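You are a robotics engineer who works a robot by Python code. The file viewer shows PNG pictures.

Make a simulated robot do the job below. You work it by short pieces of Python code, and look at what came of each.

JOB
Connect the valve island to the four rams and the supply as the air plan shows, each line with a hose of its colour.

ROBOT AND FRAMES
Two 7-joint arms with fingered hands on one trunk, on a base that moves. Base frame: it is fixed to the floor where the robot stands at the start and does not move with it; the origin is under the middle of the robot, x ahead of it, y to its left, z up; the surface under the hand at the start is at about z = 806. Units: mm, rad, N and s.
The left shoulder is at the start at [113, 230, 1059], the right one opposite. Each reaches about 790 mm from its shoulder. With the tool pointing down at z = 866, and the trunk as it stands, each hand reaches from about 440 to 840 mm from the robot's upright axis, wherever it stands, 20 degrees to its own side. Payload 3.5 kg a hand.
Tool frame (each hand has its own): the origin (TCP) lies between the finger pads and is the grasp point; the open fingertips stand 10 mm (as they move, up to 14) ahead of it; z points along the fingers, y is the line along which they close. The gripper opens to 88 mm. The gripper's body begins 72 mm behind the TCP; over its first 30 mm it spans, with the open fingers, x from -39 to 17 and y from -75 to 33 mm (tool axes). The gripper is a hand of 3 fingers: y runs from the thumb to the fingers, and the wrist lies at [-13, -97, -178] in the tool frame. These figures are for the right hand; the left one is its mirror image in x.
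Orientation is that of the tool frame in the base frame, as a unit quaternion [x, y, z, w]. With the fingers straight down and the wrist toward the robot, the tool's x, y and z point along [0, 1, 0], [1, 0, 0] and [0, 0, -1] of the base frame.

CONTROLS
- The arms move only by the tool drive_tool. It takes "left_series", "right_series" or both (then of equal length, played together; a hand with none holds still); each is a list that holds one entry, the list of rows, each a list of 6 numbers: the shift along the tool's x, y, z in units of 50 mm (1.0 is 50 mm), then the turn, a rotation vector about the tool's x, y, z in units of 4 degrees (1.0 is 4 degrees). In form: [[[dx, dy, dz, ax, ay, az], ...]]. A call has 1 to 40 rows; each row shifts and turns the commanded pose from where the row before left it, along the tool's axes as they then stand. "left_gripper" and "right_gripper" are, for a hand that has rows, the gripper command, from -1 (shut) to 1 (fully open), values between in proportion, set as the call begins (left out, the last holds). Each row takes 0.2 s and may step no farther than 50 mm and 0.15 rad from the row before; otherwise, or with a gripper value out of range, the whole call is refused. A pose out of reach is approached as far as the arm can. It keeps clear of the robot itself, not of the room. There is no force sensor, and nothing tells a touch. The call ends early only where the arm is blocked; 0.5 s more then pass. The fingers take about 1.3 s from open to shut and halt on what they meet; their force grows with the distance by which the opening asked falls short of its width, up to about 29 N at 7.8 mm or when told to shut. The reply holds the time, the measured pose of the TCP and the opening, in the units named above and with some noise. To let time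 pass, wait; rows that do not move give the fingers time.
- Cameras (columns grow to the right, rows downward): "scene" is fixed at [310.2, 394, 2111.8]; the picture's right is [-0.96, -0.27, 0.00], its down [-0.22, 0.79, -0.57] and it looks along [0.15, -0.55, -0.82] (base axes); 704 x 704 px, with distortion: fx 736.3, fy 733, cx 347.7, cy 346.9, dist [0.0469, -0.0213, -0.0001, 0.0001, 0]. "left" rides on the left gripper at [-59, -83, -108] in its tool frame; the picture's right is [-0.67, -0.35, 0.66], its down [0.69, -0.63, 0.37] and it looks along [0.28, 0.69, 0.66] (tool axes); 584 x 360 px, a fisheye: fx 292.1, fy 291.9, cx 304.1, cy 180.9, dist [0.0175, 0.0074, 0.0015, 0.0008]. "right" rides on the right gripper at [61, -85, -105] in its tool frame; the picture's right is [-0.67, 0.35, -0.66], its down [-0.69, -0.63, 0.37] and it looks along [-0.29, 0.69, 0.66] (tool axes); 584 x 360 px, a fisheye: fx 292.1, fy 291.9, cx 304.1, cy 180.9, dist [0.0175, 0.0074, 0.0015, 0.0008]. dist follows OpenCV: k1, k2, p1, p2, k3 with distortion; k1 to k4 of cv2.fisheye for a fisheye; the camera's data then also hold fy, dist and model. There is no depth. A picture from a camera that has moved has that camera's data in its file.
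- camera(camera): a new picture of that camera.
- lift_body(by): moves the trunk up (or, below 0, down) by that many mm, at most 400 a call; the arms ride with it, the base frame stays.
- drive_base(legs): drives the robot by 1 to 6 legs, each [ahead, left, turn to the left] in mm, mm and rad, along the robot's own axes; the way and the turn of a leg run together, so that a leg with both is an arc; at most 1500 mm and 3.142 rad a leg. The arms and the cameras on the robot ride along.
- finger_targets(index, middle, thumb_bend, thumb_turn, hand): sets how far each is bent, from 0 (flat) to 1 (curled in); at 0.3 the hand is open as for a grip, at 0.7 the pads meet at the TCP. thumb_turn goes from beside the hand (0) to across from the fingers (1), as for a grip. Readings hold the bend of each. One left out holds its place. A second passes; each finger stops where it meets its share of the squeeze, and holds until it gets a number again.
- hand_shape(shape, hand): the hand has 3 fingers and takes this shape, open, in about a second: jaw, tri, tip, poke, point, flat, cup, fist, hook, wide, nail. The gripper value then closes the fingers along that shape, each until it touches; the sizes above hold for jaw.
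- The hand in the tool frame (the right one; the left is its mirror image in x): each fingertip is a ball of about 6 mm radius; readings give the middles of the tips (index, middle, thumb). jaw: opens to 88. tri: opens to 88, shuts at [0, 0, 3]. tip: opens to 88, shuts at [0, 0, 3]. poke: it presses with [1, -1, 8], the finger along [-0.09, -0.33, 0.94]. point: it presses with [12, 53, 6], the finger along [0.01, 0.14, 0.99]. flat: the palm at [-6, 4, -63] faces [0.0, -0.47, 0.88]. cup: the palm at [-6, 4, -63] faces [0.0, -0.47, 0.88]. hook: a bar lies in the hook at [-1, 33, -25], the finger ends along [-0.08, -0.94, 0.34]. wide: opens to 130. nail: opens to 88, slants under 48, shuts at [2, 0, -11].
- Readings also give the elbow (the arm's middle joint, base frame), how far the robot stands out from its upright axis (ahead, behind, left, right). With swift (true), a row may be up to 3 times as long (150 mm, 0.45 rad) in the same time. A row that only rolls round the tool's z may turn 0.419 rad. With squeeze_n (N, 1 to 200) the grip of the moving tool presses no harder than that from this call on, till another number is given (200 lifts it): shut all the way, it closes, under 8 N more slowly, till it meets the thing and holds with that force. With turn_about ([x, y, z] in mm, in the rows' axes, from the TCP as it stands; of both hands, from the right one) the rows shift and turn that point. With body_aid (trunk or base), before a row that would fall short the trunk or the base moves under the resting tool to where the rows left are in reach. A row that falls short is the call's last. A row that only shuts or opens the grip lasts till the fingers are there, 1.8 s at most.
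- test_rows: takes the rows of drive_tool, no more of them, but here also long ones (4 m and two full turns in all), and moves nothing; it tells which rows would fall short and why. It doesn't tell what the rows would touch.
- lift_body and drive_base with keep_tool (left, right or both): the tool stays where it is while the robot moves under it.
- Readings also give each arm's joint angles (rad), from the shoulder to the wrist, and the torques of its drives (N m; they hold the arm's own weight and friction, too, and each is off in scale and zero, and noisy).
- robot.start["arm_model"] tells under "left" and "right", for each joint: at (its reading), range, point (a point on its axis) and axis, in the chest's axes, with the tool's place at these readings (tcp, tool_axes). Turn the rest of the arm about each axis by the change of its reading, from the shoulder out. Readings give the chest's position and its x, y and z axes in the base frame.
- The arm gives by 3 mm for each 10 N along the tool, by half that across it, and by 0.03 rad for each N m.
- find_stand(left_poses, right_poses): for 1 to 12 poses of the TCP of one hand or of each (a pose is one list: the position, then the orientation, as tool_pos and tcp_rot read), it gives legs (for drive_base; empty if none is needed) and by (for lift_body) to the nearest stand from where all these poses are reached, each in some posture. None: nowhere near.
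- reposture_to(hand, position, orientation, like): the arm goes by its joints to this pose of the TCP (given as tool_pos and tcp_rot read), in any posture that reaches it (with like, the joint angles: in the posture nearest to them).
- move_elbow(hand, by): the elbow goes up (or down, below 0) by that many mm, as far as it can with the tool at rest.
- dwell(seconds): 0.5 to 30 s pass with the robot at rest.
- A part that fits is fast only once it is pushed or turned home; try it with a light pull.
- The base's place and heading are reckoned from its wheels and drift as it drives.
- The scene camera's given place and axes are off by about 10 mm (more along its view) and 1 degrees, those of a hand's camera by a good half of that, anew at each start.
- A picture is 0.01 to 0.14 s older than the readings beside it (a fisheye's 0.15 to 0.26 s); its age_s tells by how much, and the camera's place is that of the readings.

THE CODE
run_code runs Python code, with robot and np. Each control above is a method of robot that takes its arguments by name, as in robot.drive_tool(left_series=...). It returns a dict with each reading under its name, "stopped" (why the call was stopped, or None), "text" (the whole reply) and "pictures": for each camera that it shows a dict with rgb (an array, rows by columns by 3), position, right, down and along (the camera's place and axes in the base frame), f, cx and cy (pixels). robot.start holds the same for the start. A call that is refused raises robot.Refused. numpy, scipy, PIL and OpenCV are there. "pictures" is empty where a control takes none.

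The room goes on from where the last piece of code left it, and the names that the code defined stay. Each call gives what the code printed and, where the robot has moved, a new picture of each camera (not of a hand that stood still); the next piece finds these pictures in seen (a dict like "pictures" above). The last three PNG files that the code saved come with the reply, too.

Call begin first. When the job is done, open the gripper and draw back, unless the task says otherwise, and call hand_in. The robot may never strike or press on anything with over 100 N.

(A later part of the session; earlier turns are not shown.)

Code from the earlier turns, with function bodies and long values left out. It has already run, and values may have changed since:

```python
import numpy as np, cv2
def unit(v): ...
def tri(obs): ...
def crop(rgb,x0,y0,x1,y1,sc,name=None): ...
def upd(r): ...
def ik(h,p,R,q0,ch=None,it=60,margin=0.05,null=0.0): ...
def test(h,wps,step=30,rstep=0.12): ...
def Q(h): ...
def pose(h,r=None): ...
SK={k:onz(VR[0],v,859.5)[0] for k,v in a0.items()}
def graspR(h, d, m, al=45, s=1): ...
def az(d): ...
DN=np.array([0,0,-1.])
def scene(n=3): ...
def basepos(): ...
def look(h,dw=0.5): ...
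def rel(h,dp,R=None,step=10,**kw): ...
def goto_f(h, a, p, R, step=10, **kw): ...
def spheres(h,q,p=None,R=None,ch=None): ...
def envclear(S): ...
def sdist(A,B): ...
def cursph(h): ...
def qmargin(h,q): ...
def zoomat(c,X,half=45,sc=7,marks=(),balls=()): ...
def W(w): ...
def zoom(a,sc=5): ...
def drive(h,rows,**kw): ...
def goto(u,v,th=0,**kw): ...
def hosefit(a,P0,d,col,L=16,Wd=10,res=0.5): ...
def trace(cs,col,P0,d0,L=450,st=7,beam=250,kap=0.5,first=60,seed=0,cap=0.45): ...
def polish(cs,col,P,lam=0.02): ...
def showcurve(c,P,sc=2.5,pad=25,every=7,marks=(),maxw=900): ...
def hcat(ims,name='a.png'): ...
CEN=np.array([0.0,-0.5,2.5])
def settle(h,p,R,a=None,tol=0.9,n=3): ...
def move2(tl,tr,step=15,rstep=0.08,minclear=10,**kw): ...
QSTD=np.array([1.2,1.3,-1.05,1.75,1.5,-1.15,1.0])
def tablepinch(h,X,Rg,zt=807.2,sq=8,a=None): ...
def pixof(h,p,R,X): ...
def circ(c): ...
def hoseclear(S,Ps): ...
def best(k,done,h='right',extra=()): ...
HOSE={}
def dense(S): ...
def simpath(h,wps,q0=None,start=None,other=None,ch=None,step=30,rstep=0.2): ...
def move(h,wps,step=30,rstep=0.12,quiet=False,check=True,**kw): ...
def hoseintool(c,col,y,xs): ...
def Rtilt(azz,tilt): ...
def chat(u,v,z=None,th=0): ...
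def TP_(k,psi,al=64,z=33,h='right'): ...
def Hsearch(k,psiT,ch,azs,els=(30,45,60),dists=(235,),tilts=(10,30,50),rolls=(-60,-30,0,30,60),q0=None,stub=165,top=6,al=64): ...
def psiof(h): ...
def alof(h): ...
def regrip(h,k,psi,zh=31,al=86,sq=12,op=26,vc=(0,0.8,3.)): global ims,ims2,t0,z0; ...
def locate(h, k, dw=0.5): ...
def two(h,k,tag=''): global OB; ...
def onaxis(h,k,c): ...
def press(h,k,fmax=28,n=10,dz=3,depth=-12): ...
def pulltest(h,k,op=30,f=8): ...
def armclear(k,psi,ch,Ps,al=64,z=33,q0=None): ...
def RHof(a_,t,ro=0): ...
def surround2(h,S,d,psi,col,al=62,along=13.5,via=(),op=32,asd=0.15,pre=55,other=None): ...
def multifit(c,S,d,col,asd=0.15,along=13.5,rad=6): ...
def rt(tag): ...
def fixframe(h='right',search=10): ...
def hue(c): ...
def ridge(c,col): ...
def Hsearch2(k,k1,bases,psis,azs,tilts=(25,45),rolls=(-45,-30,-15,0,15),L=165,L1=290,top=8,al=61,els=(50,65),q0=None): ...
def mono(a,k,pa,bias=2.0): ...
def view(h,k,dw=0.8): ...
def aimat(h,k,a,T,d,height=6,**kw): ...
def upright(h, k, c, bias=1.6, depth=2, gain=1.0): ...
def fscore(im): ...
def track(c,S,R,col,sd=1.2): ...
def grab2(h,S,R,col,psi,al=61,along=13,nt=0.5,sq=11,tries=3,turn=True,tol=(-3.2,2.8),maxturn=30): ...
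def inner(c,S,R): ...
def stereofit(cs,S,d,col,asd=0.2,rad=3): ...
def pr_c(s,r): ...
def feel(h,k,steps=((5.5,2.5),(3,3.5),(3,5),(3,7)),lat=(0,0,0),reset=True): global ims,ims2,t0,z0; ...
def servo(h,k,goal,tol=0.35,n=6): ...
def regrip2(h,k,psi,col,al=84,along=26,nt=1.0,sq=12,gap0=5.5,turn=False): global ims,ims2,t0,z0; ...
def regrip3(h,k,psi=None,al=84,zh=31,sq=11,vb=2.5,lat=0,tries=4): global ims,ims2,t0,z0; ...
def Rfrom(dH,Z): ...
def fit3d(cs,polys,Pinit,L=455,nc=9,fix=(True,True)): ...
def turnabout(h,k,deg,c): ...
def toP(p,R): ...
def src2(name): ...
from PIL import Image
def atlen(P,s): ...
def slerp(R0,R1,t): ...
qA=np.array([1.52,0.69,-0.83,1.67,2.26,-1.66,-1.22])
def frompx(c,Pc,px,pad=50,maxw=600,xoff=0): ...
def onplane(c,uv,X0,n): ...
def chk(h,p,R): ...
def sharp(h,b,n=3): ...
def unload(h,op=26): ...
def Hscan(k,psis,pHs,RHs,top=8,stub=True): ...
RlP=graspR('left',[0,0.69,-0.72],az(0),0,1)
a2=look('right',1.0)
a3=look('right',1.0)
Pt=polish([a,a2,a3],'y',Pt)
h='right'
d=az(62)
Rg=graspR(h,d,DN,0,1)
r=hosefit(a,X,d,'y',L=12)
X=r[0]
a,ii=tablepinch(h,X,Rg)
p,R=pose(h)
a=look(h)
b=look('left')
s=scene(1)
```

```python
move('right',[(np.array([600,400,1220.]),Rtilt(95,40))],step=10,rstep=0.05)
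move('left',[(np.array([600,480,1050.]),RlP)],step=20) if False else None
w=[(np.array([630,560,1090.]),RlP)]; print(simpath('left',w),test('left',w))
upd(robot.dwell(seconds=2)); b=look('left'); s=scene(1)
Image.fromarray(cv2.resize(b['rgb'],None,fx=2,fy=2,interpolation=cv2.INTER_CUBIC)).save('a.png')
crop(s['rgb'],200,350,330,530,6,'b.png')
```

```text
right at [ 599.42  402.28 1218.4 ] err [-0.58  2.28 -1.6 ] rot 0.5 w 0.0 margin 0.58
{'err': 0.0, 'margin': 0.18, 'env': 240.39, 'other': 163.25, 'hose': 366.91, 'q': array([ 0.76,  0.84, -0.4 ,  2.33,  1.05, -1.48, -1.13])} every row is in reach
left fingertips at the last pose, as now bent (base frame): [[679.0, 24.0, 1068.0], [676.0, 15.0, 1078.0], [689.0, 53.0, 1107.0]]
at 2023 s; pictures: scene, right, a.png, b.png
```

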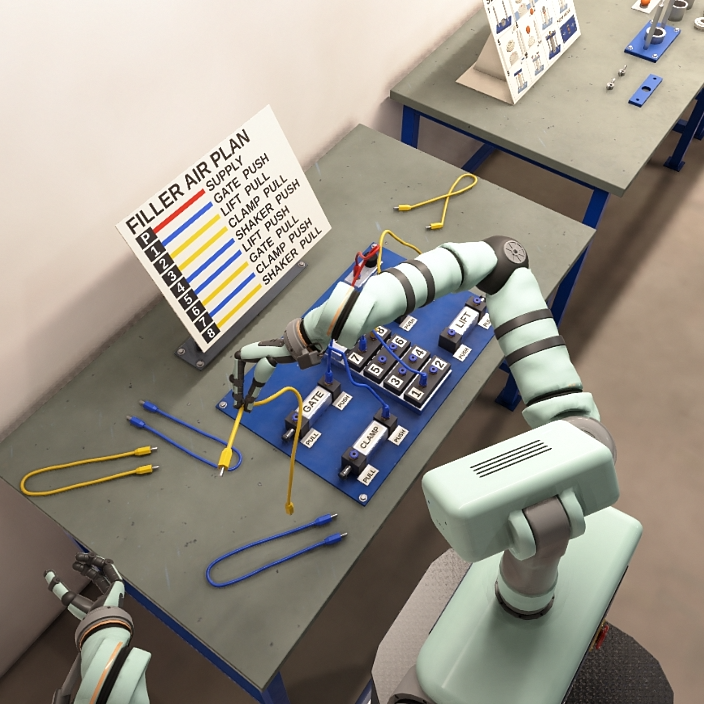

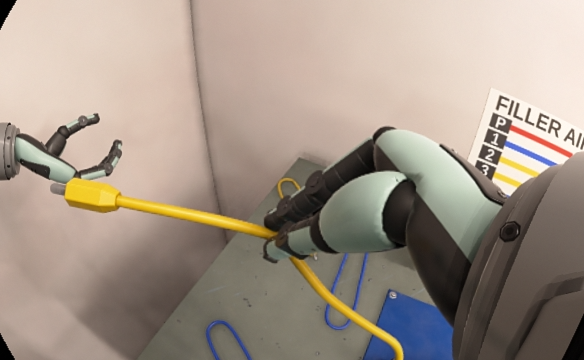

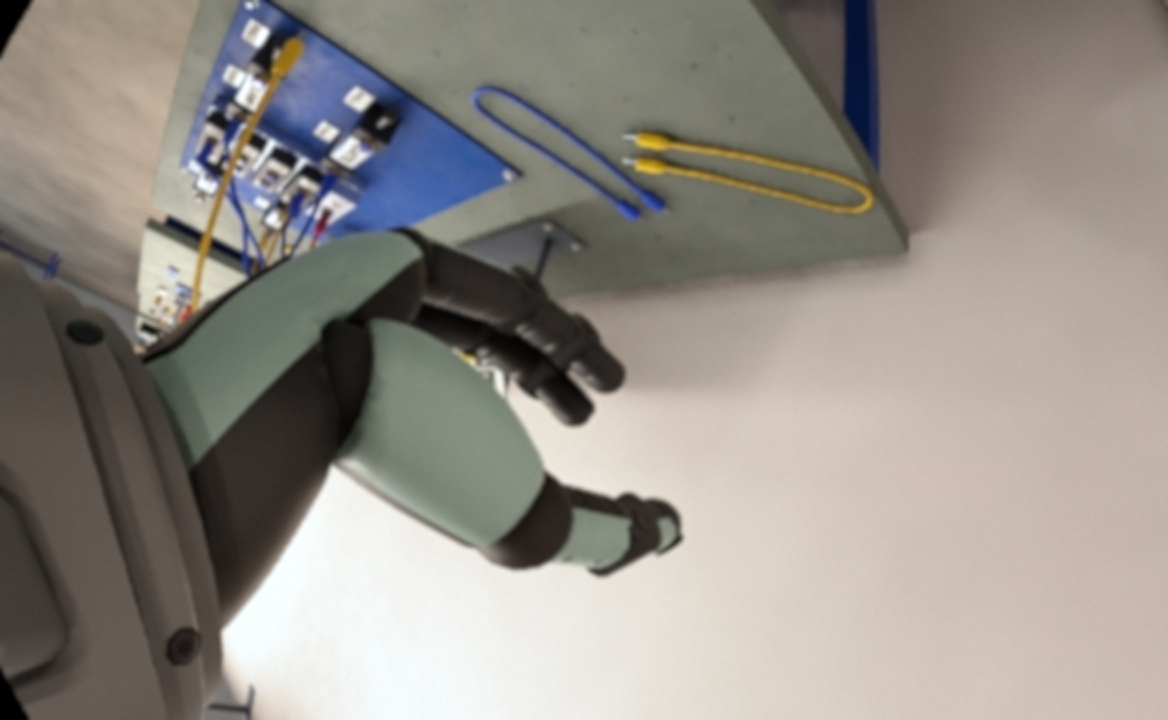

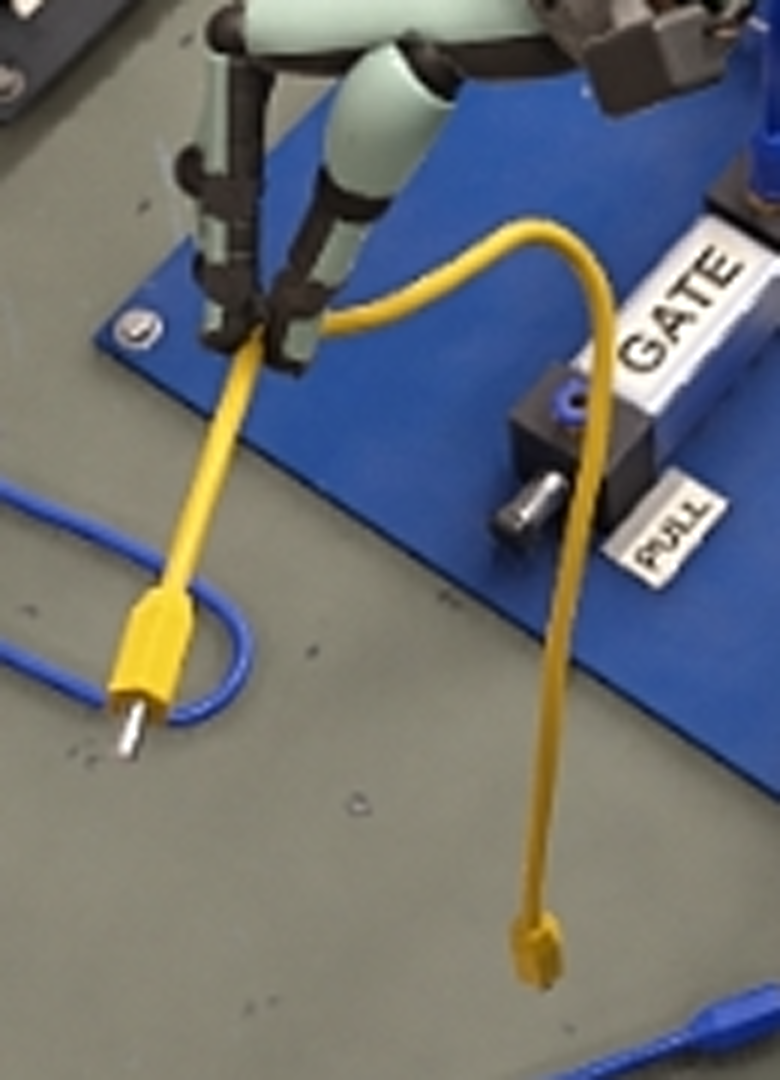

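```python
Tl,e=tri([(b,(276/2-.25,77/2-.25)),(s,(200+534/6-.45,350+922/6-.45))]); print(Tl,e)
Pt=trace([b,s],'y',Tl,[0,-0.3,1],L=170,first=30); Pt=polish([b,s],'y',Pt); print(Pt[::3].round(0))
X1,d1=atlen(Pt[::-1],155); print(X1,d1)
hcat([showcurve(b,Pt,maxw=500,marks=[X1]),showcurve(s,Pt,maxw=500,marks=[X1])])
```

```text
[543.58 400.74 939.48] [-0.68 -0.99 -0.82 -1.03]
[[ 545.  398.  941.]
 [ 547.  390.  961.]
 [ 548.  384.  981.]
 [ 550.  378. 1001.]
 [ 552.  371. 1021.]
 [ 555.  363. 1039.]
 [ 558.  352. 1057.]
 [ 562.  339. 1073.]
 [ 567.  325. 1088.]]
[ 563.69  333.55 1078.85] [-0.22  0.64 -0.73]
at 2023 s; pictures: a.png
```

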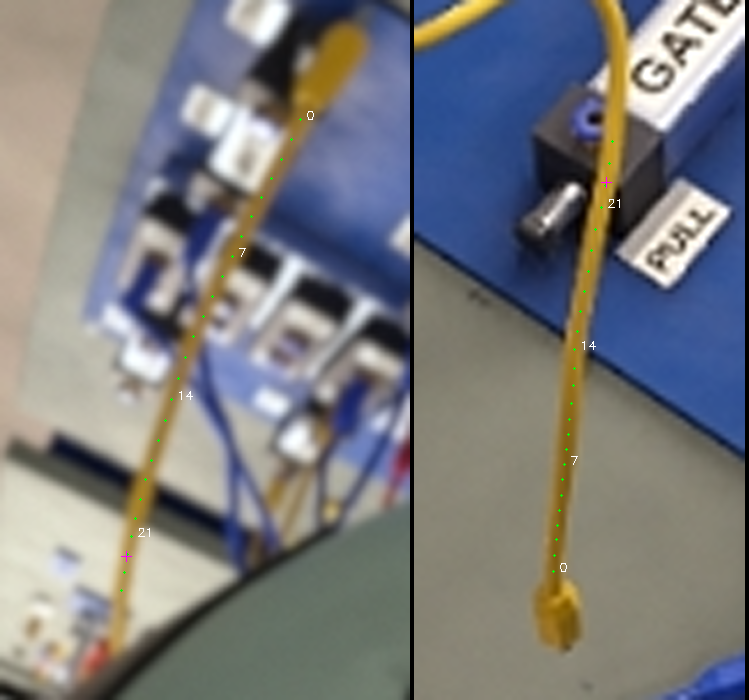

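```python
sh=np.array([55,-20,0.]); rel('right',sh,step=8); X1=X1+sh; Pt=Pt+sh; Tl=Tl+sh
h='left'; Rl=graspR(h,d1,az(5),0,1); print(Rl)
HOSE['tmp']=np.r_[Pt,[Tl+[0,0,-20],Tl+[0,0,-45]]]
wps=[(np.array([620,560,1090.]),slerp(RlP,Rl,0.5)),(np.array([560,440,1075.]),Rl),(X1-Rl[:,2]*75+[0,30,-5],Rl)]
print(simpath(h,wps),test(h,wps))
move(h,wps,step=22,grip=W(40),squeeze_n=200); del HOSE['tmp']
b1=look(h,1.0)
move(h,[(X1-Rl[:,2]*65+[0,-30,-30],Rl)],step=15)
b2=look(h,1.0); s=scene(1)
Pt2=trace([b1,b2,s],'y',Pt[0],unit(Pt[3]-Pt[0]),L=200,first=30); Pt2=polish([b1,b2],'y',Pt2); X2,d2=atlen(Pt2[::-1],160); print(X2,d2,Pt2[::4].round(0))
hcat([showcurve(b1,Pt2,maxw=600,pad=40,marks=[X2]),showcurve(b2,Pt2,maxw=600,pad=40,marks=[X2]),showcurve(s,Pt2,maxw=300,pad=20,marks=[X2])])
```

```text
right at [ 654.87  380.37 1220.5 ] err [-0.59 -0.81 -0.1 ] rot 0.4 w 0.0 margin 0.79
[[ 0.22  0.06  0.97]
 [-0.64 -0.74  0.2 ]
 [ 0.73 -0.67 -0.12]]
{'err': 0.0, 'margin': 0.11, 'env': 191.82, 'other': 130.76, 'hose': 49.33, 'q': array([ 1.55,  0.29, -1.16,  2.07,  1.23, -2.23,  0.16])} every row is in reach
left fingertips at the last pose, as now bent (base frame): [[520.0, -164.0, 1061.0], [521.0, -173.0, 1071.0], [529.0, -133.0, 1099.0]]
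left at [ 546.14  325.83 1082.6 ] err [ 0.38 -2.9  -0.59] rot 0.2 w 38.5 margin 0.44
left at [ 554.92  274.17 1057.8 ] err [-0.56  3.46  0.86] rot 0.3 w 38.5 margin 0.49
[ 620.11  309.99 1080.2 ] [-0.28  0.65 -0.71] [[ 601.  376.  939.]
 [ 603.  369.  965.]
 [ 604.  360.  992.]
 [ 606.  350. 1018.]
 [ 610.  339. 1043.]
 [ 615.  323. 1066.]
 [ 622.  305. 1086.]
 [ 630.  287. 1106.]]
at 2035 s; pictures: scene, right, left, a.png
```

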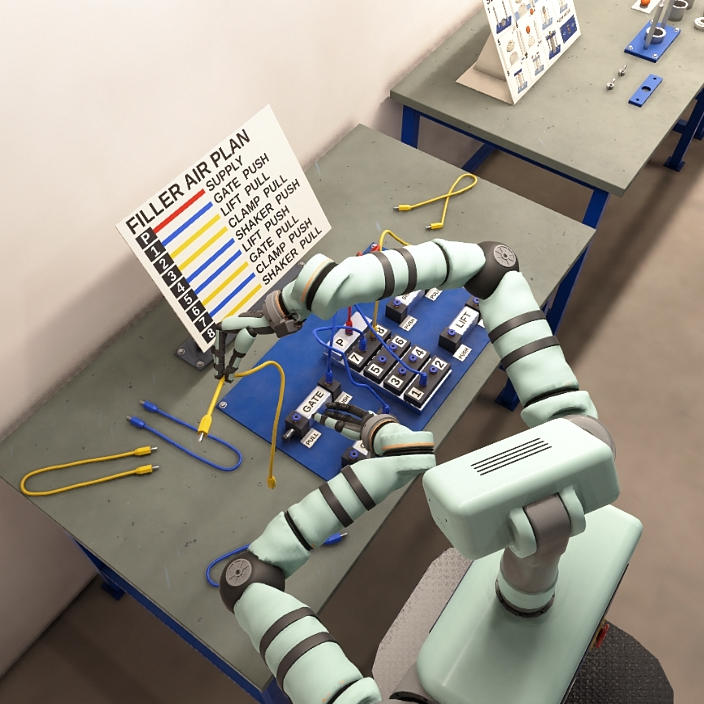

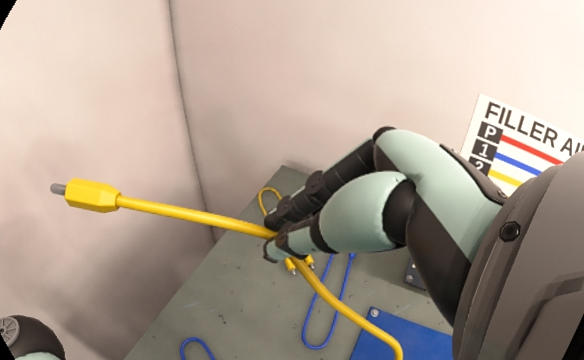

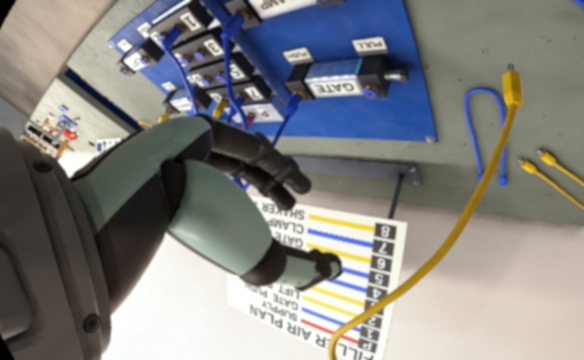

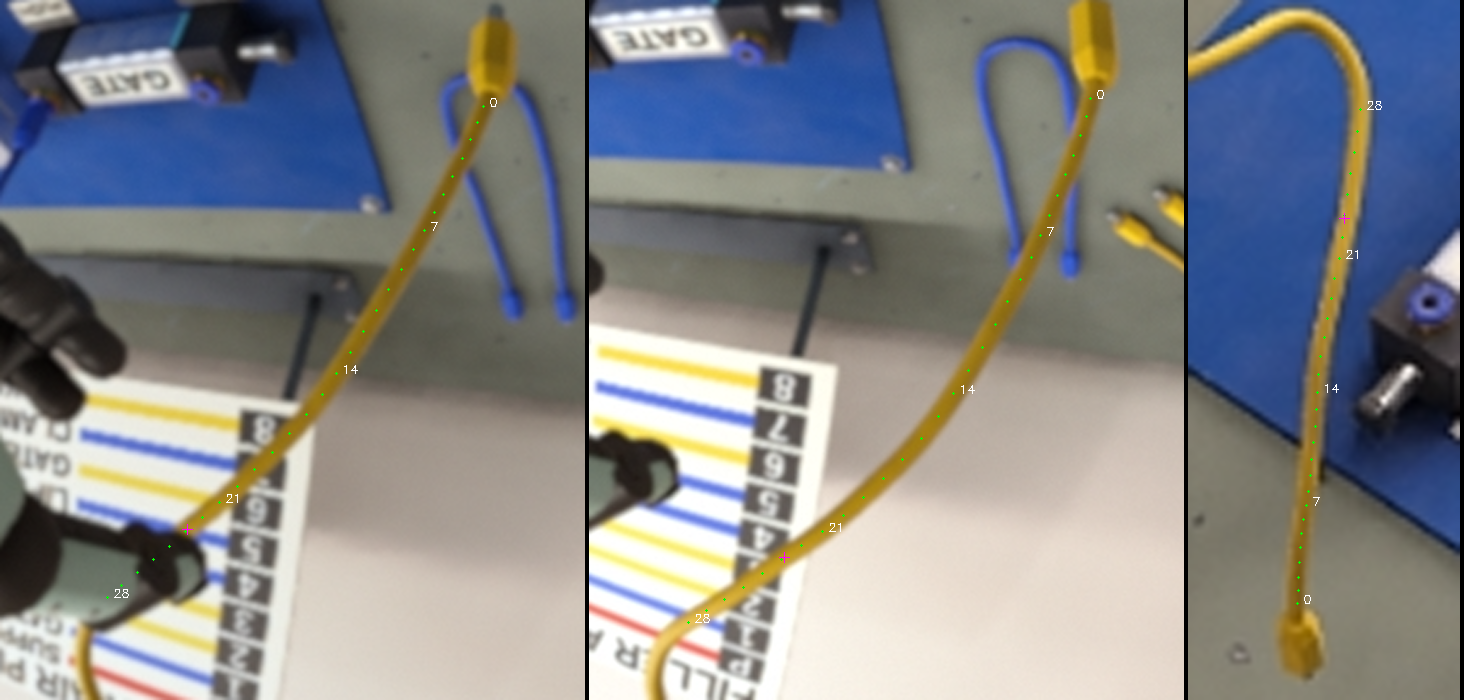

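```python
def lpinch(X2,d2,Pt2,psi=0,col='y'):
    h='left'; Rl=graspR(h,d2,az(psi),0,1); pg=X2-Rl@np.array([0,0,2.3])
    c=look(h); goto_f(h,c,pg-Rl[:,2]*35,Rl,step=12); c=look(h); goto_f(h,c,pg,Rl,step=8,grip=W(30)); c=look(h,1.0); c=settle(h,pg,Rl,c,tol=0.8,n=3)
    j=np.argmin(np.linalg.norm(Pt2-X2,axis=1)); print(((Pt2[j-3:j+3]-c['fp'])@c['fR']).round(1))
    return zoomat(c,X2,60,5,marks=list(Pt2[j-5:j+3]))
X2,d2=atlen(Pt2[::-1],168); i1=lpinch(X2,d2,Pt2,5); hcat([i1])
```

```text
left at [ 589.13  297.28 1092.7 ] err [2.5  0.45 0.39] rot 0.3 w 38.5 margin 0.56
left at [ 619.99  305.5  1085.8 ] err [-1.69  0.56 -0.47] rot 0.4 w 30.4 margin 0.61
[[-19.8  -0.2   2.2]
 [-12.8  -0.1   2.2]
 [ -5.8   0.1   2.5]
 [  1.3  -0.1   2.5]
 [  8.2  -0.3   2.2]
 [ 15.2  -0.3   2. ]]
at 2043 s; pictures: scene, left, a.png
```

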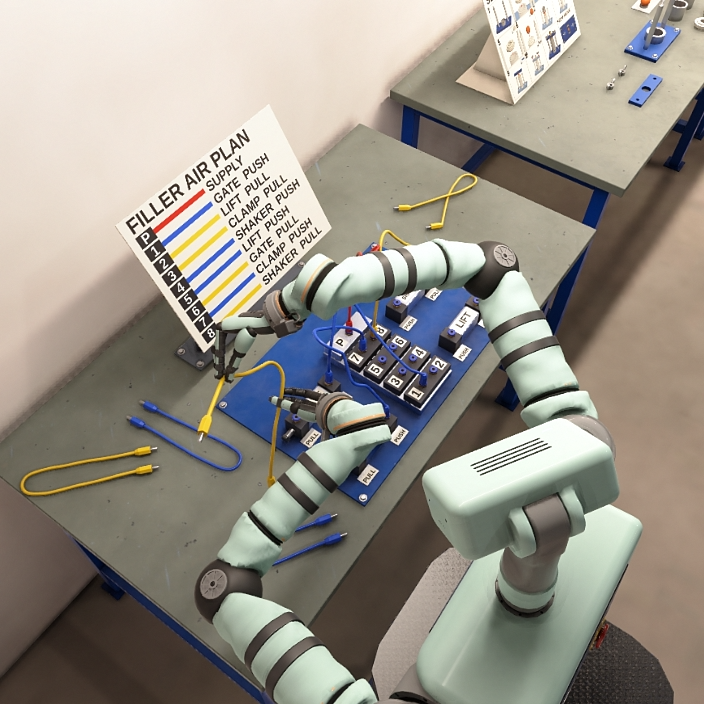

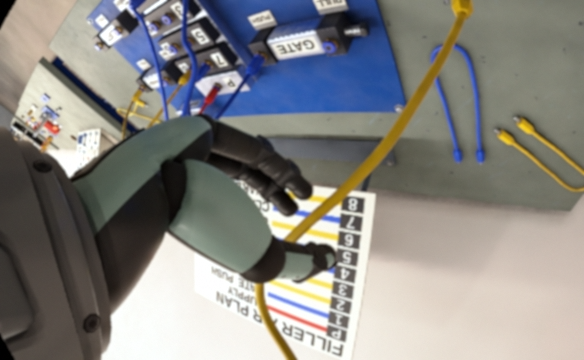

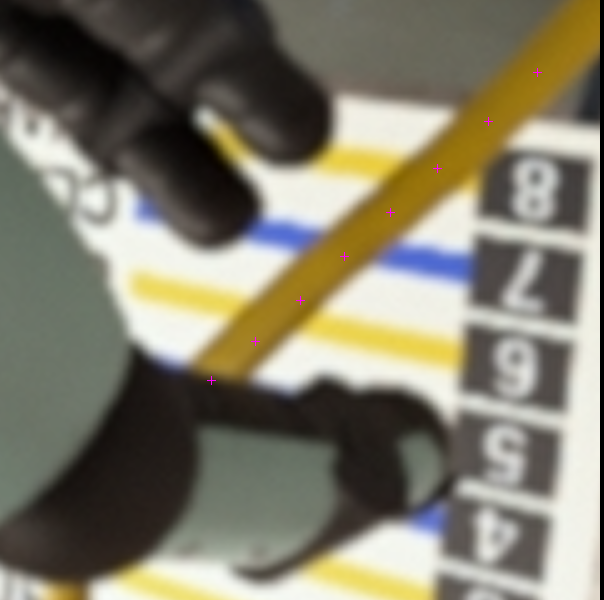

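```python
drive('left',[[0]*6],grip=-1,squeeze_n=8); c=look('left',1.0); print(c['tips'].ravel()); hcat([zoomat(c,X2,60,5)])
pl,Rl=pose('left'); SL=cursph('left')
for pr2,Rr2 in [((720,400,1170),Rtilt(85,0)),((730,390,1150),Rtilt(80,0)),((740,390,1150),Rtilt(70,10)),((720,420,1160),Rtilt(85,10))]:
    pr2=np.array(pr2,float); q,e,er=ik('right',pr2,Rr2,Q('right'),it=80,null=0.2); A=spheres('right',q,pr2,Rr2)
    print(pr2,'%.1f m %.2f other %.0f D %.0f'%(e,qmargin('right',q),sdist(A,SL),np.linalg.norm(pr2-pl)))
```

```text
[-6.4  3.7  3.4  7.5  3.2  3.9 -0.1 -8.7  3.8]
[ 720.  400. 1170.] 0.0 m 0.99 other 64 D 162
[ 730.  390. 1150.] 0.0 m 0.98 other 59 D 153
[ 740.  390. 1150.] 0.0 m 1.01 other 64 D 161
[ 720.  420. 1160.] 0.0 m 1.02 other 63 D 170
at 2046 s; pictures: scene, left, a.png
```

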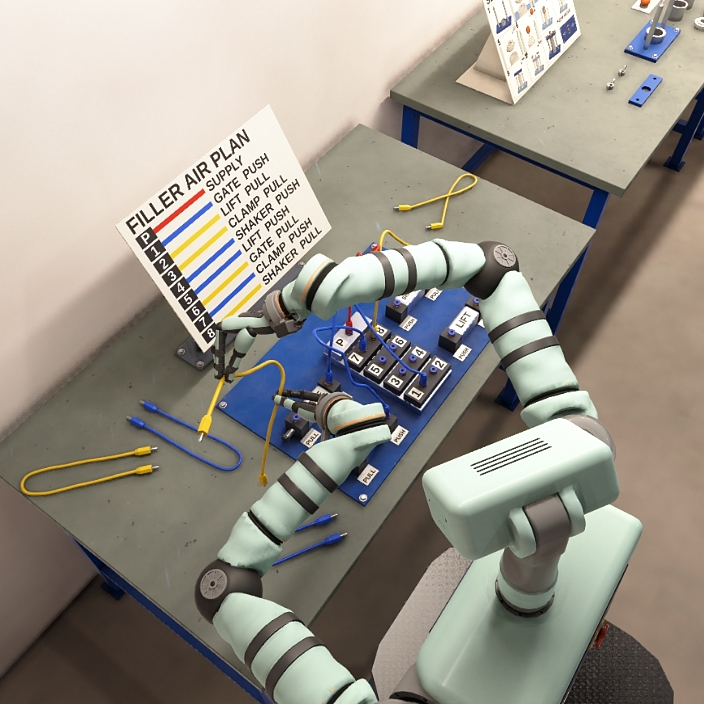

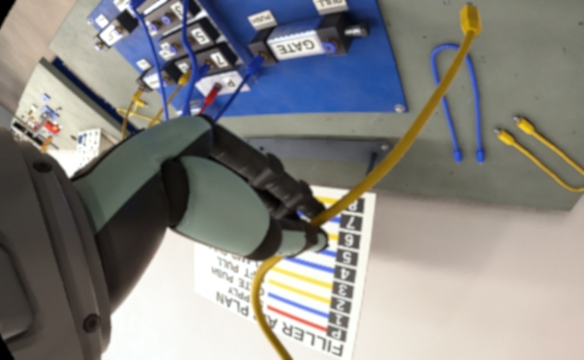

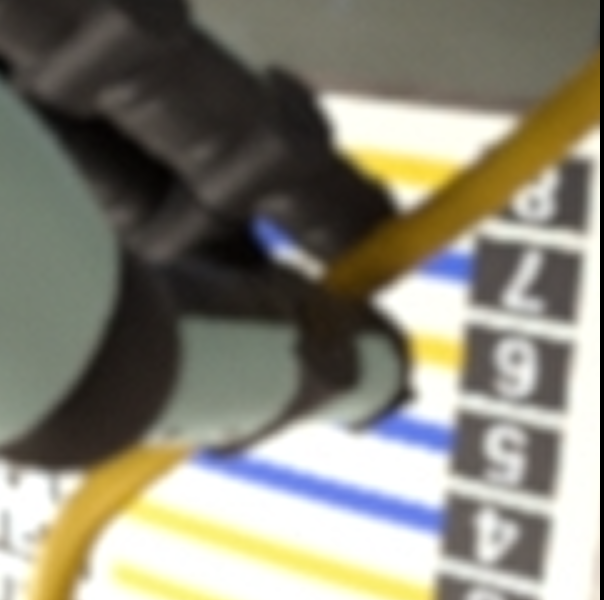

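```python
move2((pl+[0,10,25],None),((735,400,1170),Rtilt(78,0)),step=8,rstep=0.05)
c=look('left',0.8); print(c['tips'].ravel()); hcat([zoom(c,4)])
```

```text
move2 clear 44 171 [1.79 1.01 0.5 ] [-2.7   1.35 -0.7 ]
[-6.4  3.7  3.4  7.5  3.2  3.9 -0.1 -8.7  3.8]
at 2051 s; pictures: scene, right, left, a.png
```

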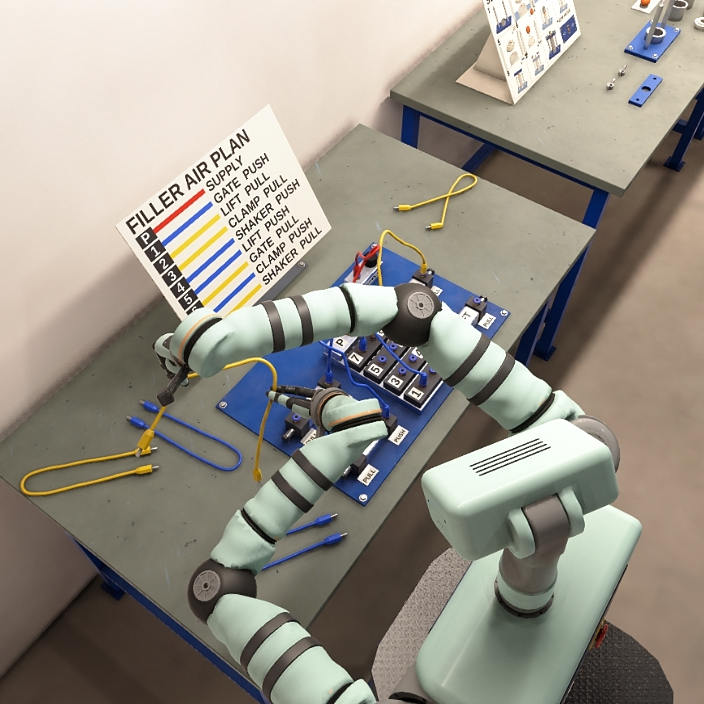

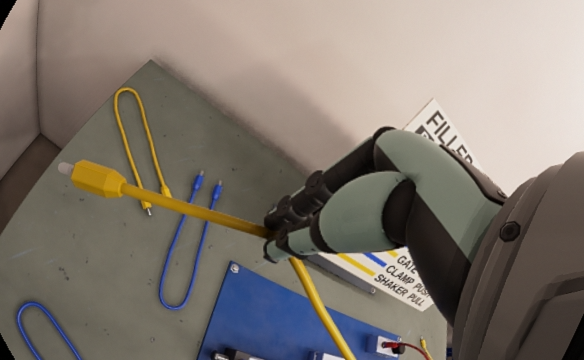

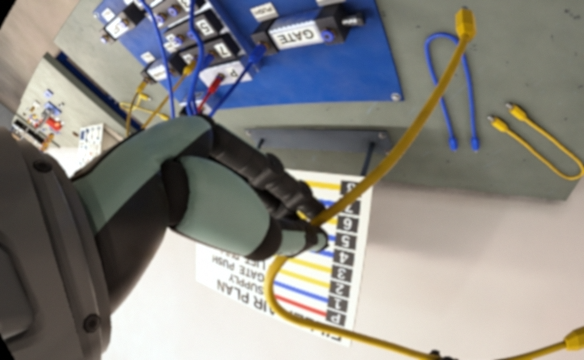

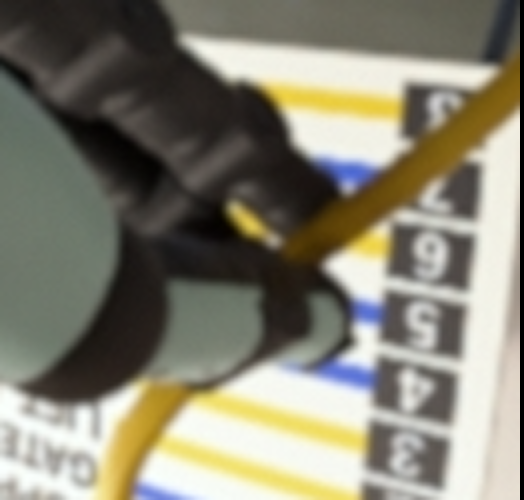

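```python
drive('right',[[0]*6]*2,grip=W(40),squeeze_n=200); upd(robot.dwell(seconds=3))
c=look('left',0.5); print(c['tips'].ravel())
RT=graspR('right',DN,az(0),61,1); p,R=pose('right')
move('right',[(p+[0,0,100],R),(np.array([690,300,1290.]),slerp(R,RT,0.4)),(np.array([660,80,1220.]),RT)],step=25)
c=look('left',0.5); print(c['tips'].ravel())
```

```text
[-6.4  3.7  3.4  7.5  3.2  3.9 -0.1 -8.7  3.8]
right at [ 663.63   79.6  1217.3 ] err [ 3.63 -0.4  -2.7 ] rot 0.3 w 39.4 margin 0.26
[-6.4  3.7  3.4  7.5  3.2  3.9 -0.1 -8.7  3.8]
at 2063 s; pictures: scene, right
```

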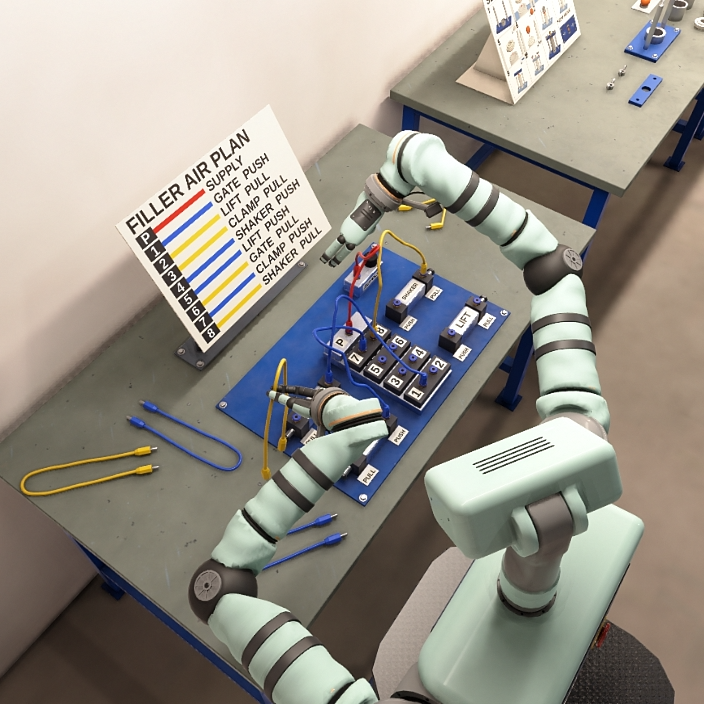

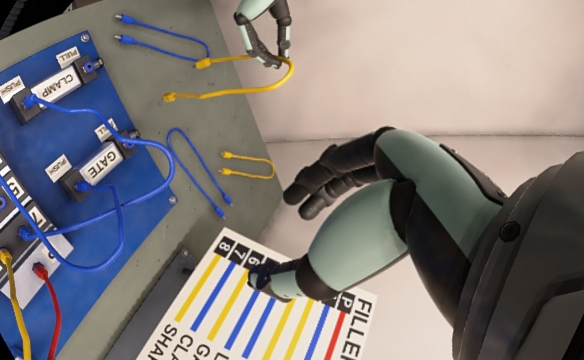

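```python
def Tscan(k,bases,psis,als=((61,30),(84,31))):
    for bs in bases:
        ch=chat(*bs); s_=''
        for psi in psis:
            s_+=' | %d:'%psi
            for al,z in als:
                pT,RT_=TP_(k,psi,al,z); q,e,er=ik('right',pT,RT_,QSTD,ch,it=60,null=0.2); S_=spheres('right',q,pT,RT_,ch)
                cl={kk:hoseclear(dense(S_),[v]) for kk,v in HOSE.items()}; kk=min(cl,key=cl.get)
                s_+=' %sm%.2f %s:%.0f'%('X' if e>2 else '',qmargin('right',q),kk,cl[kk])
        print(k,bs,s_)
Tscan('Gl',[(90,200),(110,300)],(-100,-80,-60,-40,-20))
Tscan('6',[(90,130),(90,200),(60,130)],(-40,-20,0,20))
o=Hsearch2('6','Gl',[(90,130),(90,200)],(-20,0),(-90,-110,-130,-150,180),tilts=(15,35),rolls=(-30,-10,10,30),els=(45,55,65),L=168,L1=287,q0=qA,top=14)
```

```text
Gl (90, 200)  | -100: m0.39 7:75 m0.68 7:40 | -80: m0.58 7:63 m0.78 7:23 | -60: m0.72 7:52 m0.86 7:-2 | -40: m0.84 7:28 m0.89 7:-27 | -20: m0.93 7:-3 m0.87 7:-50
Gl (110, 300)  | -100: m0.80 7:62 m0.90 7:40 | -80: m0.92 7:57 m0.83 7:23 | -60: m0.79 7:52 m0.82 7:-2 | -40: m0.72 7:28 m0.89 7:-27 | -20: m0.74 7:-3 m1.01 7:-50
6 (90, 130)  | -40: m0.46 1:2 m0.64 7:16 | -20: m0.50 1:6 m0.77 1:13 | 0: m0.62 1:14 m0.80 8:-1 | 20: m0.81 1:17 m0.60 8:-34
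6 (90, 200)  | -40: m0.44 1:2 m0.67 7:16 | -20: m0.52 1:6 m0.81 1:13 | 0: m0.67 1:14 m0.69 8:-1 | 20: m0.69 1:17 m0.51 8:-34
6 (60, 130)  | -40: m0.58 1:2 m0.78 7:16 | -20: m0.63 1:6 m0.92 1:13 | 0: m0.76 1:14 m0.79 8:-1 | 20: m0.80 1:17 m0.61 8:-34
6.34 (90, 130) 0 [ 606.   61. 1043.] az -90 el 55 tilt 15 roll -10 D 232 other 46 mL 0.68 mR 0.62 hoseL 28 hoseR 13 limb 91
6.34 (90, 130) 0 [ 606.   61. 1043.] az -90 el 55 tilt 15 roll 10 D 232 other 38 mL 0.31 mR 0.62 hoseL 41 hoseR 13 limb 91
6.34 (90, 130) 0 [ 606.   38. 1057.] az -90 el 65 tilt 15 roll -30 D 258 other 65 mL 0.37 mR 0.62 hoseL 33 hoseR 13 limb 86
6.34 (90, 130) 0 [ 606.   38. 1057.] az -90 el 65 tilt 15 roll -10 D 258 other 42 mL 0.60 mR 0.62 hoseL 43 hoseR 13 limb 86
6.34 (90, 130) 0 [ 637.   56. 1043.] az -110 el 55 tilt 15 roll 10 D 229 other 68 mL 0.74 mR 0.62 hoseL 21 hoseR 13 limb 99
6.34 (90, 130) 0 [ 637.   56. 1043.] az -110 el 55 tilt 15 roll 30 D 229 other 81 mL 0.53 mR 0.62 hoseL 26 hoseR 13 limb 99
6.34 (90, 130) 0 [ 637.   56. 1043.] az -110 el 55 tilt 35 roll 10 D 229 other 38 mL 0.56 mR 0.62 hoseL 22 hoseR 13 limb 99
6.34 (90, 130) 0 [ 637.   56. 1043.] az -110 el 55 tilt 35 roll 30 D 229 other 65 mL 0.47 mR 0.62 hoseL 28 hoseR 13 limb 99
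6.34 (90, 130) 0 [ 628.   34. 1057.] az -110 el 65 tilt 15 roll -10 D 256 other 57 mL 0.64 mR 0.62 hoseL 33 hoseR 13 limb 92
6.34 (90, 130) 0 [ 628.   34. 1057.] az -110 el 65 tilt 15 roll 10 D 256 other 57 mL 0.69 mR 0.62 hoseL 40 hoseR 13 limb 92
6.34 (90, 130) 0 [ 628.   34. 1057.] az -110 el 65 tilt 15 roll 30 D 256 other 65 mL 0.49 mR 0.62 hoseL 46 hoseR 13 limb 92
6.34 (90, 130) 0 [ 628.   34. 1057.] az -110 el 65 tilt 35 roll 30 D 256 other 54 mL 0.43 mR 0.62 hoseL 46 hoseR 13 limb 92
6.34 (90, 130) 0 [ 649.   22. 1057.] az -130 el 65 tilt 15 roll -10 D 263 other 75 mL 0.65 mR 0.62 hoseL 26 hoseR 13 limb 96
6.34 (90, 130) 0 [ 649.   22. 1057.] az -130 el 65 tilt 15 roll 10 D 263 other 86 mL 0.78 mR 0.62 hoseL 32 hoseR 13 limb 96
at 2063 s; pictures: none, as the robot has not moved
```

```python
def stubcurve(p,R,L=168):
    dH=-R[:,0]; P=[np.array(p,float)]; d=dH.copy()
    for i in range(12):
        P.append(P[-1]+d*L/12); d=unit(d+0.22*DN)
    return np.array(P+[P[-1]+[0,0,-22],P[-1]+[0,0,-44]])
def Hscan1(k,psis,pHs,RHs,base,top=10,L=168,q0=None,Dmax=245):
    out=[]; Ps=list(HOSE.values()); ch=chat(*base)
    for psiT in psis:
        pT,RT=TP_(k,psiT,61,30); qT=ik('right',pT,RT,QSTD,ch,it=60,null=0.2)[0]; ST_=spheres('right',qT,pT,RT,ch)
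        pR,RR=TP_(k,psiT,84,31); qR=ik('right',pR,RR,qT,ch,it=60,null=0.2)[0]; SR_=spheres('right',qR,pR,RR,ch); dT=dense(ST_); dR=dense(SR_)
        for pH in pHs:
            pH=np.array(pH,float); D=np.linalg.norm(pH-SK[k]-[0,0,30])
            if D>Dmax: continue
            for RH_ in RHs:
                R_=RHof(*RH_); q,e,er=ik('left',pH,R_,qA if q0 is None else q0,ch,it=40,null=0.2)
                if e>2 or er>0.01: continue
                S_=spheres('left',q,pH,R_,ch); c1=sdist(S_,ST_); c2=sdist(S_,SR_); hc=hoseclear(dense(S_),Ps); m=qmargin('left',q); st=stubcurve(pH,R_,L)
                s1=min(hoseclear(dT,[st]),hoseclear(dR,[st])); s2=min(hoseclear(np.c_[st,np.full(len(st),5.)],Ps),envclear(np.c_[st,np.full(len(st),8.)]).min()); ce=envclear(S_).min()
                out.append((min(c1,50)/50+min(c2,40)/40+min(m,0.3)/0.3+min(hc,30)/30+min(s1,35)/35+min(s2,25)/25+min(ce,30)/30+0.001*min(c2,100),psiT,pH,RH_,'m %.2f other %.0f %.0f hose %.0f stubT %.0f stubenv %.0f env %.0f D %.0f'%(m,c1,c2,hc,s1,s2,ce,D),pixof('left',pH,R_,SK[k]+[0,0,10]).round(0)))
    out.sort(key=lambda x:-x[0])
    for o in out[:top]: print('%.2f'%o[0],*o[1:])
    return out
print(stubcurve([0,0,0],RHof(150,35,15),160)[-3])
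import itertools
o=Hscan1('Gl',(-80,),list(itertools.product((740,770,800),(220,260,300),(1060,1090))),list(itertools.product((200,230,260),(15,35),(0,25))),(110,220),top=14)
```

```text
[ -53.77   31.04 -141.46]
7.10 -80 [ 800.  300. 1060.] (200, 35, 25) m 1.03 other 73 114 hose 157 stubT 37 stubenv 43 env 86 D 229 [589.  34.]
7.09 -80 [ 800.  260. 1090.] (260, 15, 0) m 0.74 other 86 87 hose 116 stubT 82 stubenv 87 env 48 D 243 [591. 289.]
7.08 -80 [ 800.  220. 1090.] (260, 15, 0) m 0.51 other 71 82 hose 112 stubT 108 stubenv 87 env 48 D 240 [563. 323.]
7.08 -80 [ 770.  220. 1090.] (260, 15, 0) m 0.73 other 79 79 hose 100 stubT 90 stubenv 61 env 78 D 225 [541. 303.]
7.07 -80 [ 800.  260. 1090.] (230, 15, 0) m 0.87 other 94 74 hose 139 stubT 38 stubenv 70 env 57 D 243 [599. 209.]
7.07 -80 [ 800.  220. 1090.] (230, 15, 0) m 0.74 other 89 70 hose 120 stubT 69 stubenv 62 env 57 D 240 [596. 254.]
7.07 -80 [ 800.  260. 1060.] (260, 15, 0) m 0.75 other 67 68 hose 88 stubT 82 stubenv 68 env 48 D 219 [591. 294.]
7.07 -80 [ 770.  260. 1090.] (260, 15, 0) m 0.86 other 94 67 hose 113 stubT 58 stubenv 78 env 78 D 228 [567. 269.]
7.07 -80 [ 800.  300. 1060.] (260, 15, 0) m 0.87 other 83 67 hose 105 stubT 68 stubenv 68 env 58 D 229 [621. 253.]
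7.07 -80 [ 770.  300. 1090.] (260, 15, 0) m 0.98 other 95 66 hose 128 stubT 38 stubenv 78 env 85 D 238 [592. 232.]
7.06 -80 [ 740.  220. 1090.] (260, 15, 0) m 0.82 other 75 64 hose 84 stubT 77 stubenv 33 env 108 D 213 [519. 283.]
7.06 -80 [ 800.  260. 1090.] (260, 35, 0) m 0.58 other 53 61 hose 74 stubT 76 stubenv 81 env 49 D 243 [655. 228.]
7.06 -80 [ 770.  220. 1060.] (260, 15, 0) m 0.72 other 57 59 hose 79 stubT 85 stubenv 63 env 78 D 199 [535. 309.]
7.05 -80 [ 800.  260. 1060.] (230, 15, 0) m 0.89 other 73 53 hose 116 stubT 39 stubenv 54 env 57 D 219 [600. 205.]
at 2063 s; pictures: none, as the robot has not moved
```

```python
p,R=pose('left'); RH=RHof(255,15,0)
wps=[(p+[10,40,60],R),(np.array([660,430,1190.]),RHof(150,35,15)),(np.array([700,480,1190.]),RHof(200,25,10)),(np.array([720,520,1190.]),RH)]
print(simpath('left',wps),test('left',wps))
move('left',wps,step=12,rstep=0.06)
goto(110,220); print(basepos(),pose('left')[0],pose('right')[0])
move('right',[(np.array([600,100,1160.]),graspR('right',DN,az(-20),61,1))],step=25)
fixframe(); upd(robot.dwell(seconds=2)); a=look('right'); b=look('left'); s=scene(1); print(b['tips'].ravel())
Image.fromarray(cv2.resize(a['rgb'],None,fx=2,fy=2,interpolation=cv2.INTER_CUBIC)).save('a.png')
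Image.fromarray(cv2.resize(b['rgb'],None,fx=2,fy=2,interpolation=cv2.INTER_CUBIC)).save('b.png')
```

```text
{'err': 0.0, 'margin': 0.4, 'env': 242.07, 'other': 193.45, 'hose': 147.52, 'q': array([ 1.83,  0.76, -1.06,  1.35,  1.76, -1.89,  1.19])} every row is in reach
left fingertips at the last pose, as now bent (base frame): [[751.0, -38.0, 1185.0], [758.0, -26.0, 1188.0], [744.0, -25.0, 1186.0]]
left at [ 720.09  521.91 1190.  ] err [0.09 1.91 0.  ] rot 0.6 w 0.3 margin 0.75
base (array([111.72, 223.88]), np.float64(-0.3133684842590901)) None
(array([111.72, 223.88]), np.float64(-0.3133684842590901)) [ 721.68  326.94 1189.6 ] [ 659.74 -116.44 1217.2 ]
right at [ 599.01  102.92 1161.  ] err [-0.99  2.92  1.  ] rot 0.1 w 39.4 margin 0.45
right refine [('3', 0.91), ('5', 0.9), ('6', 0.92), ('Gl', 0.89), ('Cl', 0.91)] [-0.97  1.66 -0.5 ] 0.46
frame moved by [-0.97  1.66  0.  ]
[-6.4  3.7  3.4  7.5  3.2  3.9  0.5 -8.9  3.5]
at 2085 s; pictures: scene, right, left, a.png, b.png
```

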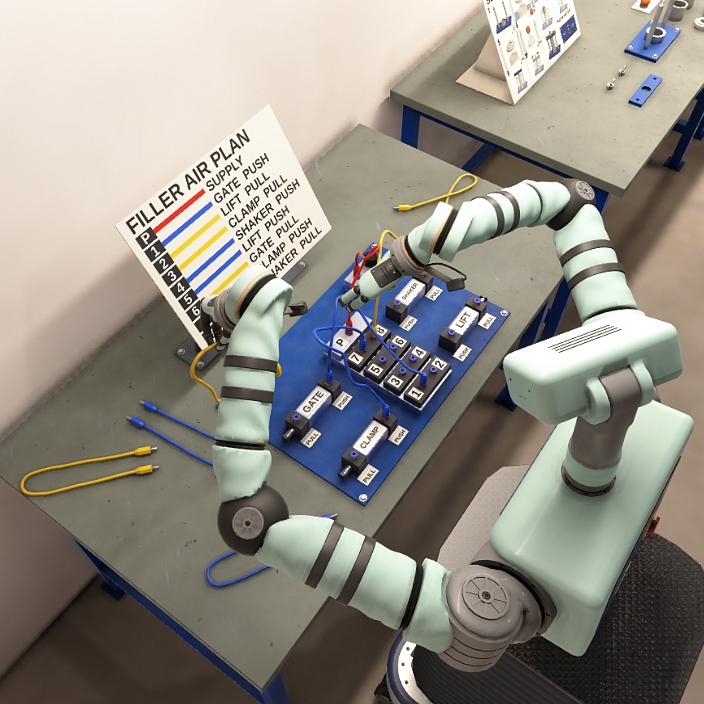

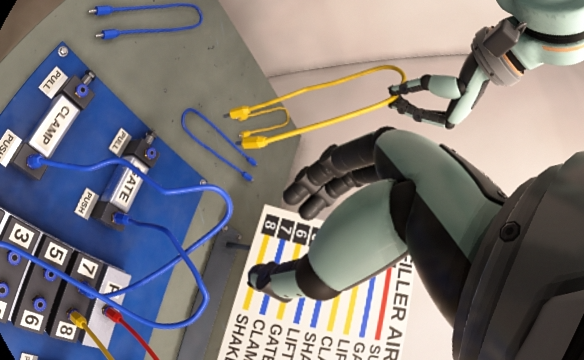

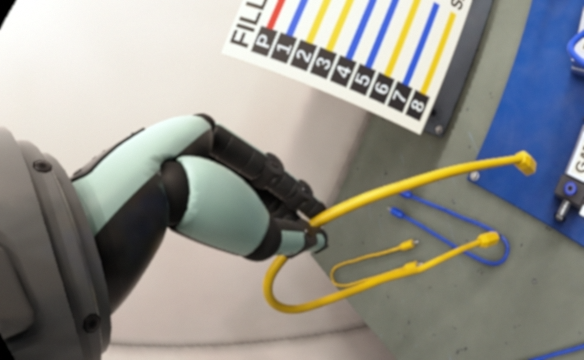

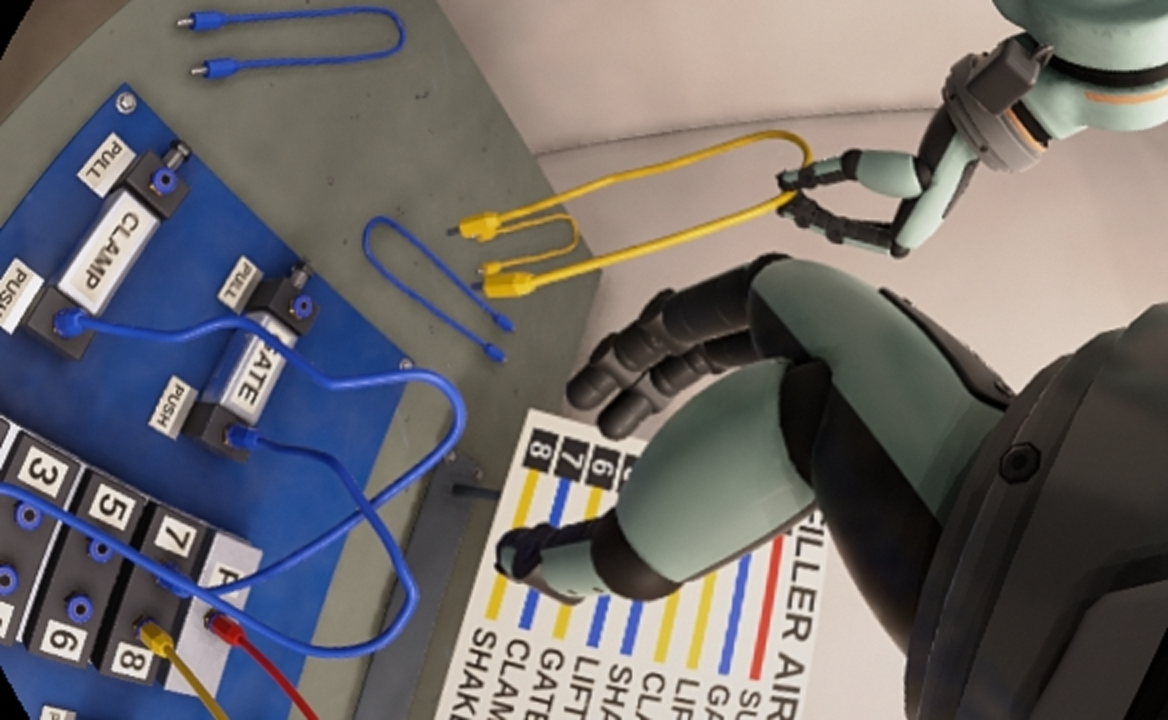

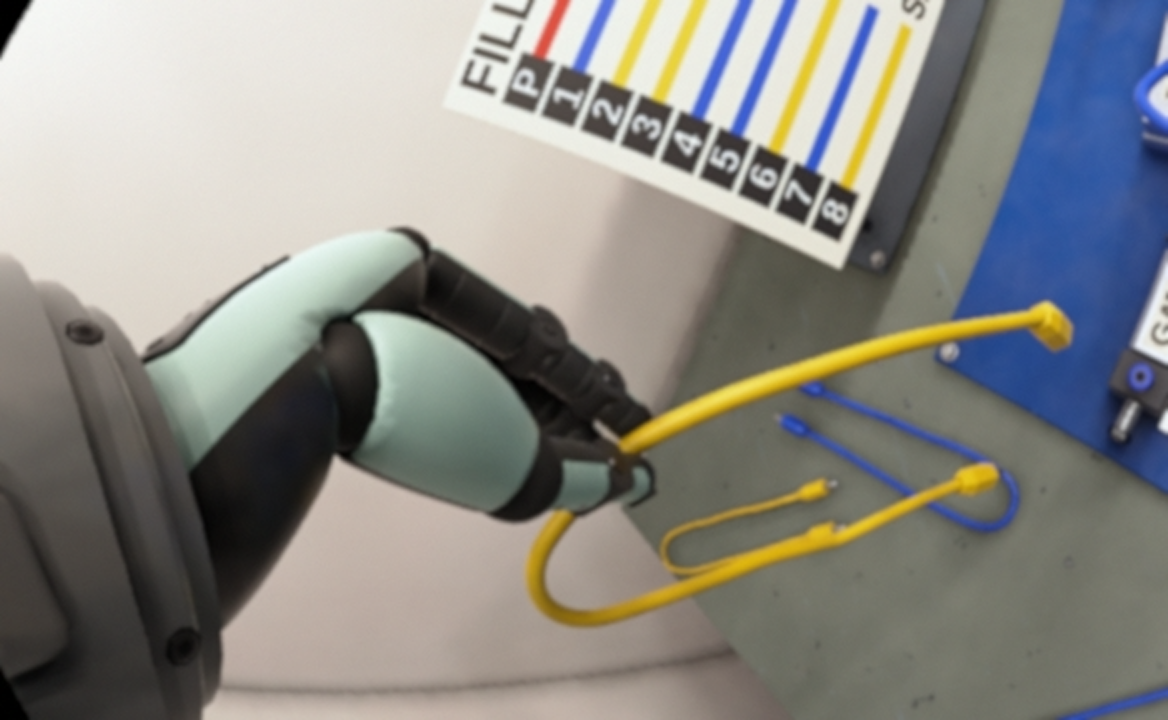

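```python
T_,e=tri([(a,(248.8,110.3)),(b,(479,241.7))]); print(T_,e)
Ts,e=tri([(a,(267.3,140.3)),(b,(517.3,157.8))]); print(Ts,e)
Sx,e=tri([(a,(230,114.5)),(b,(493,238))]); print(Sx,e,unit(Sx-T_))
pl,Rl=pose('left'); d=unit(unit(Sx-T_)+DN); S=T_+30*d; SL=cursph('left')
stub=np.array([pl+(Ts-pl)*t+np.array([0,-20,15])*4*t*(1-t) for t in np.linspace(0,1,10)]+[Ts+[0,0,-20],Ts+[0,0,-45]])
for psi in (-110,-95,-80,-65,-50,-35):
    Rb=graspR('right',d,az(psi),61,1); pb=S-13.5*d-Rb@CEN; q,e,er=ik('right',pb,Rb,Q('right'),it=60,null=0.2); S_=spheres('right',q,pb,Rb)
    print(psi,'e %.1f m %.2f other %.0f stub %.0f hoses %.0f env %.0f'%(e,qmargin('right',q),sdist(S_,SL),hoseclear(dense(S_),[stub]),hoseclear(dense(S_),list(HOSE.values())),envclear(S_).min()))
```

```text
[710.59 326.43 974.61] [-0.36 -0.96 -0.32 -0.64]
[ 686.53  242.55 1052.14] [0.07 0.14 0.05 0.09]
[708.18 319.85 942.73] [-0.2  -0.52 -0.18 -0.37] [-0.07 -0.2  -0.98]
-110 e 61.7 m 0.05 other 56 stub 83 hoses 166 env 103
-95 e 32.2 m 0.22 other 69 stub 85 hoses 126 env 101
-80 e 2.6 m 0.08 other 63 stub 80 hoses 157 env 99
-65 e 0.0 m 0.38 other 59 stub 75 hoses 110 env 98
-50 e 0.0 m 0.52 other 55 stub 60 hoses 94 env 97
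-35 e 0.0 m 0.62 other 53 stub 43 hoses 78 env 96
at 2085 s; pictures: none, as the robot has not moved
```

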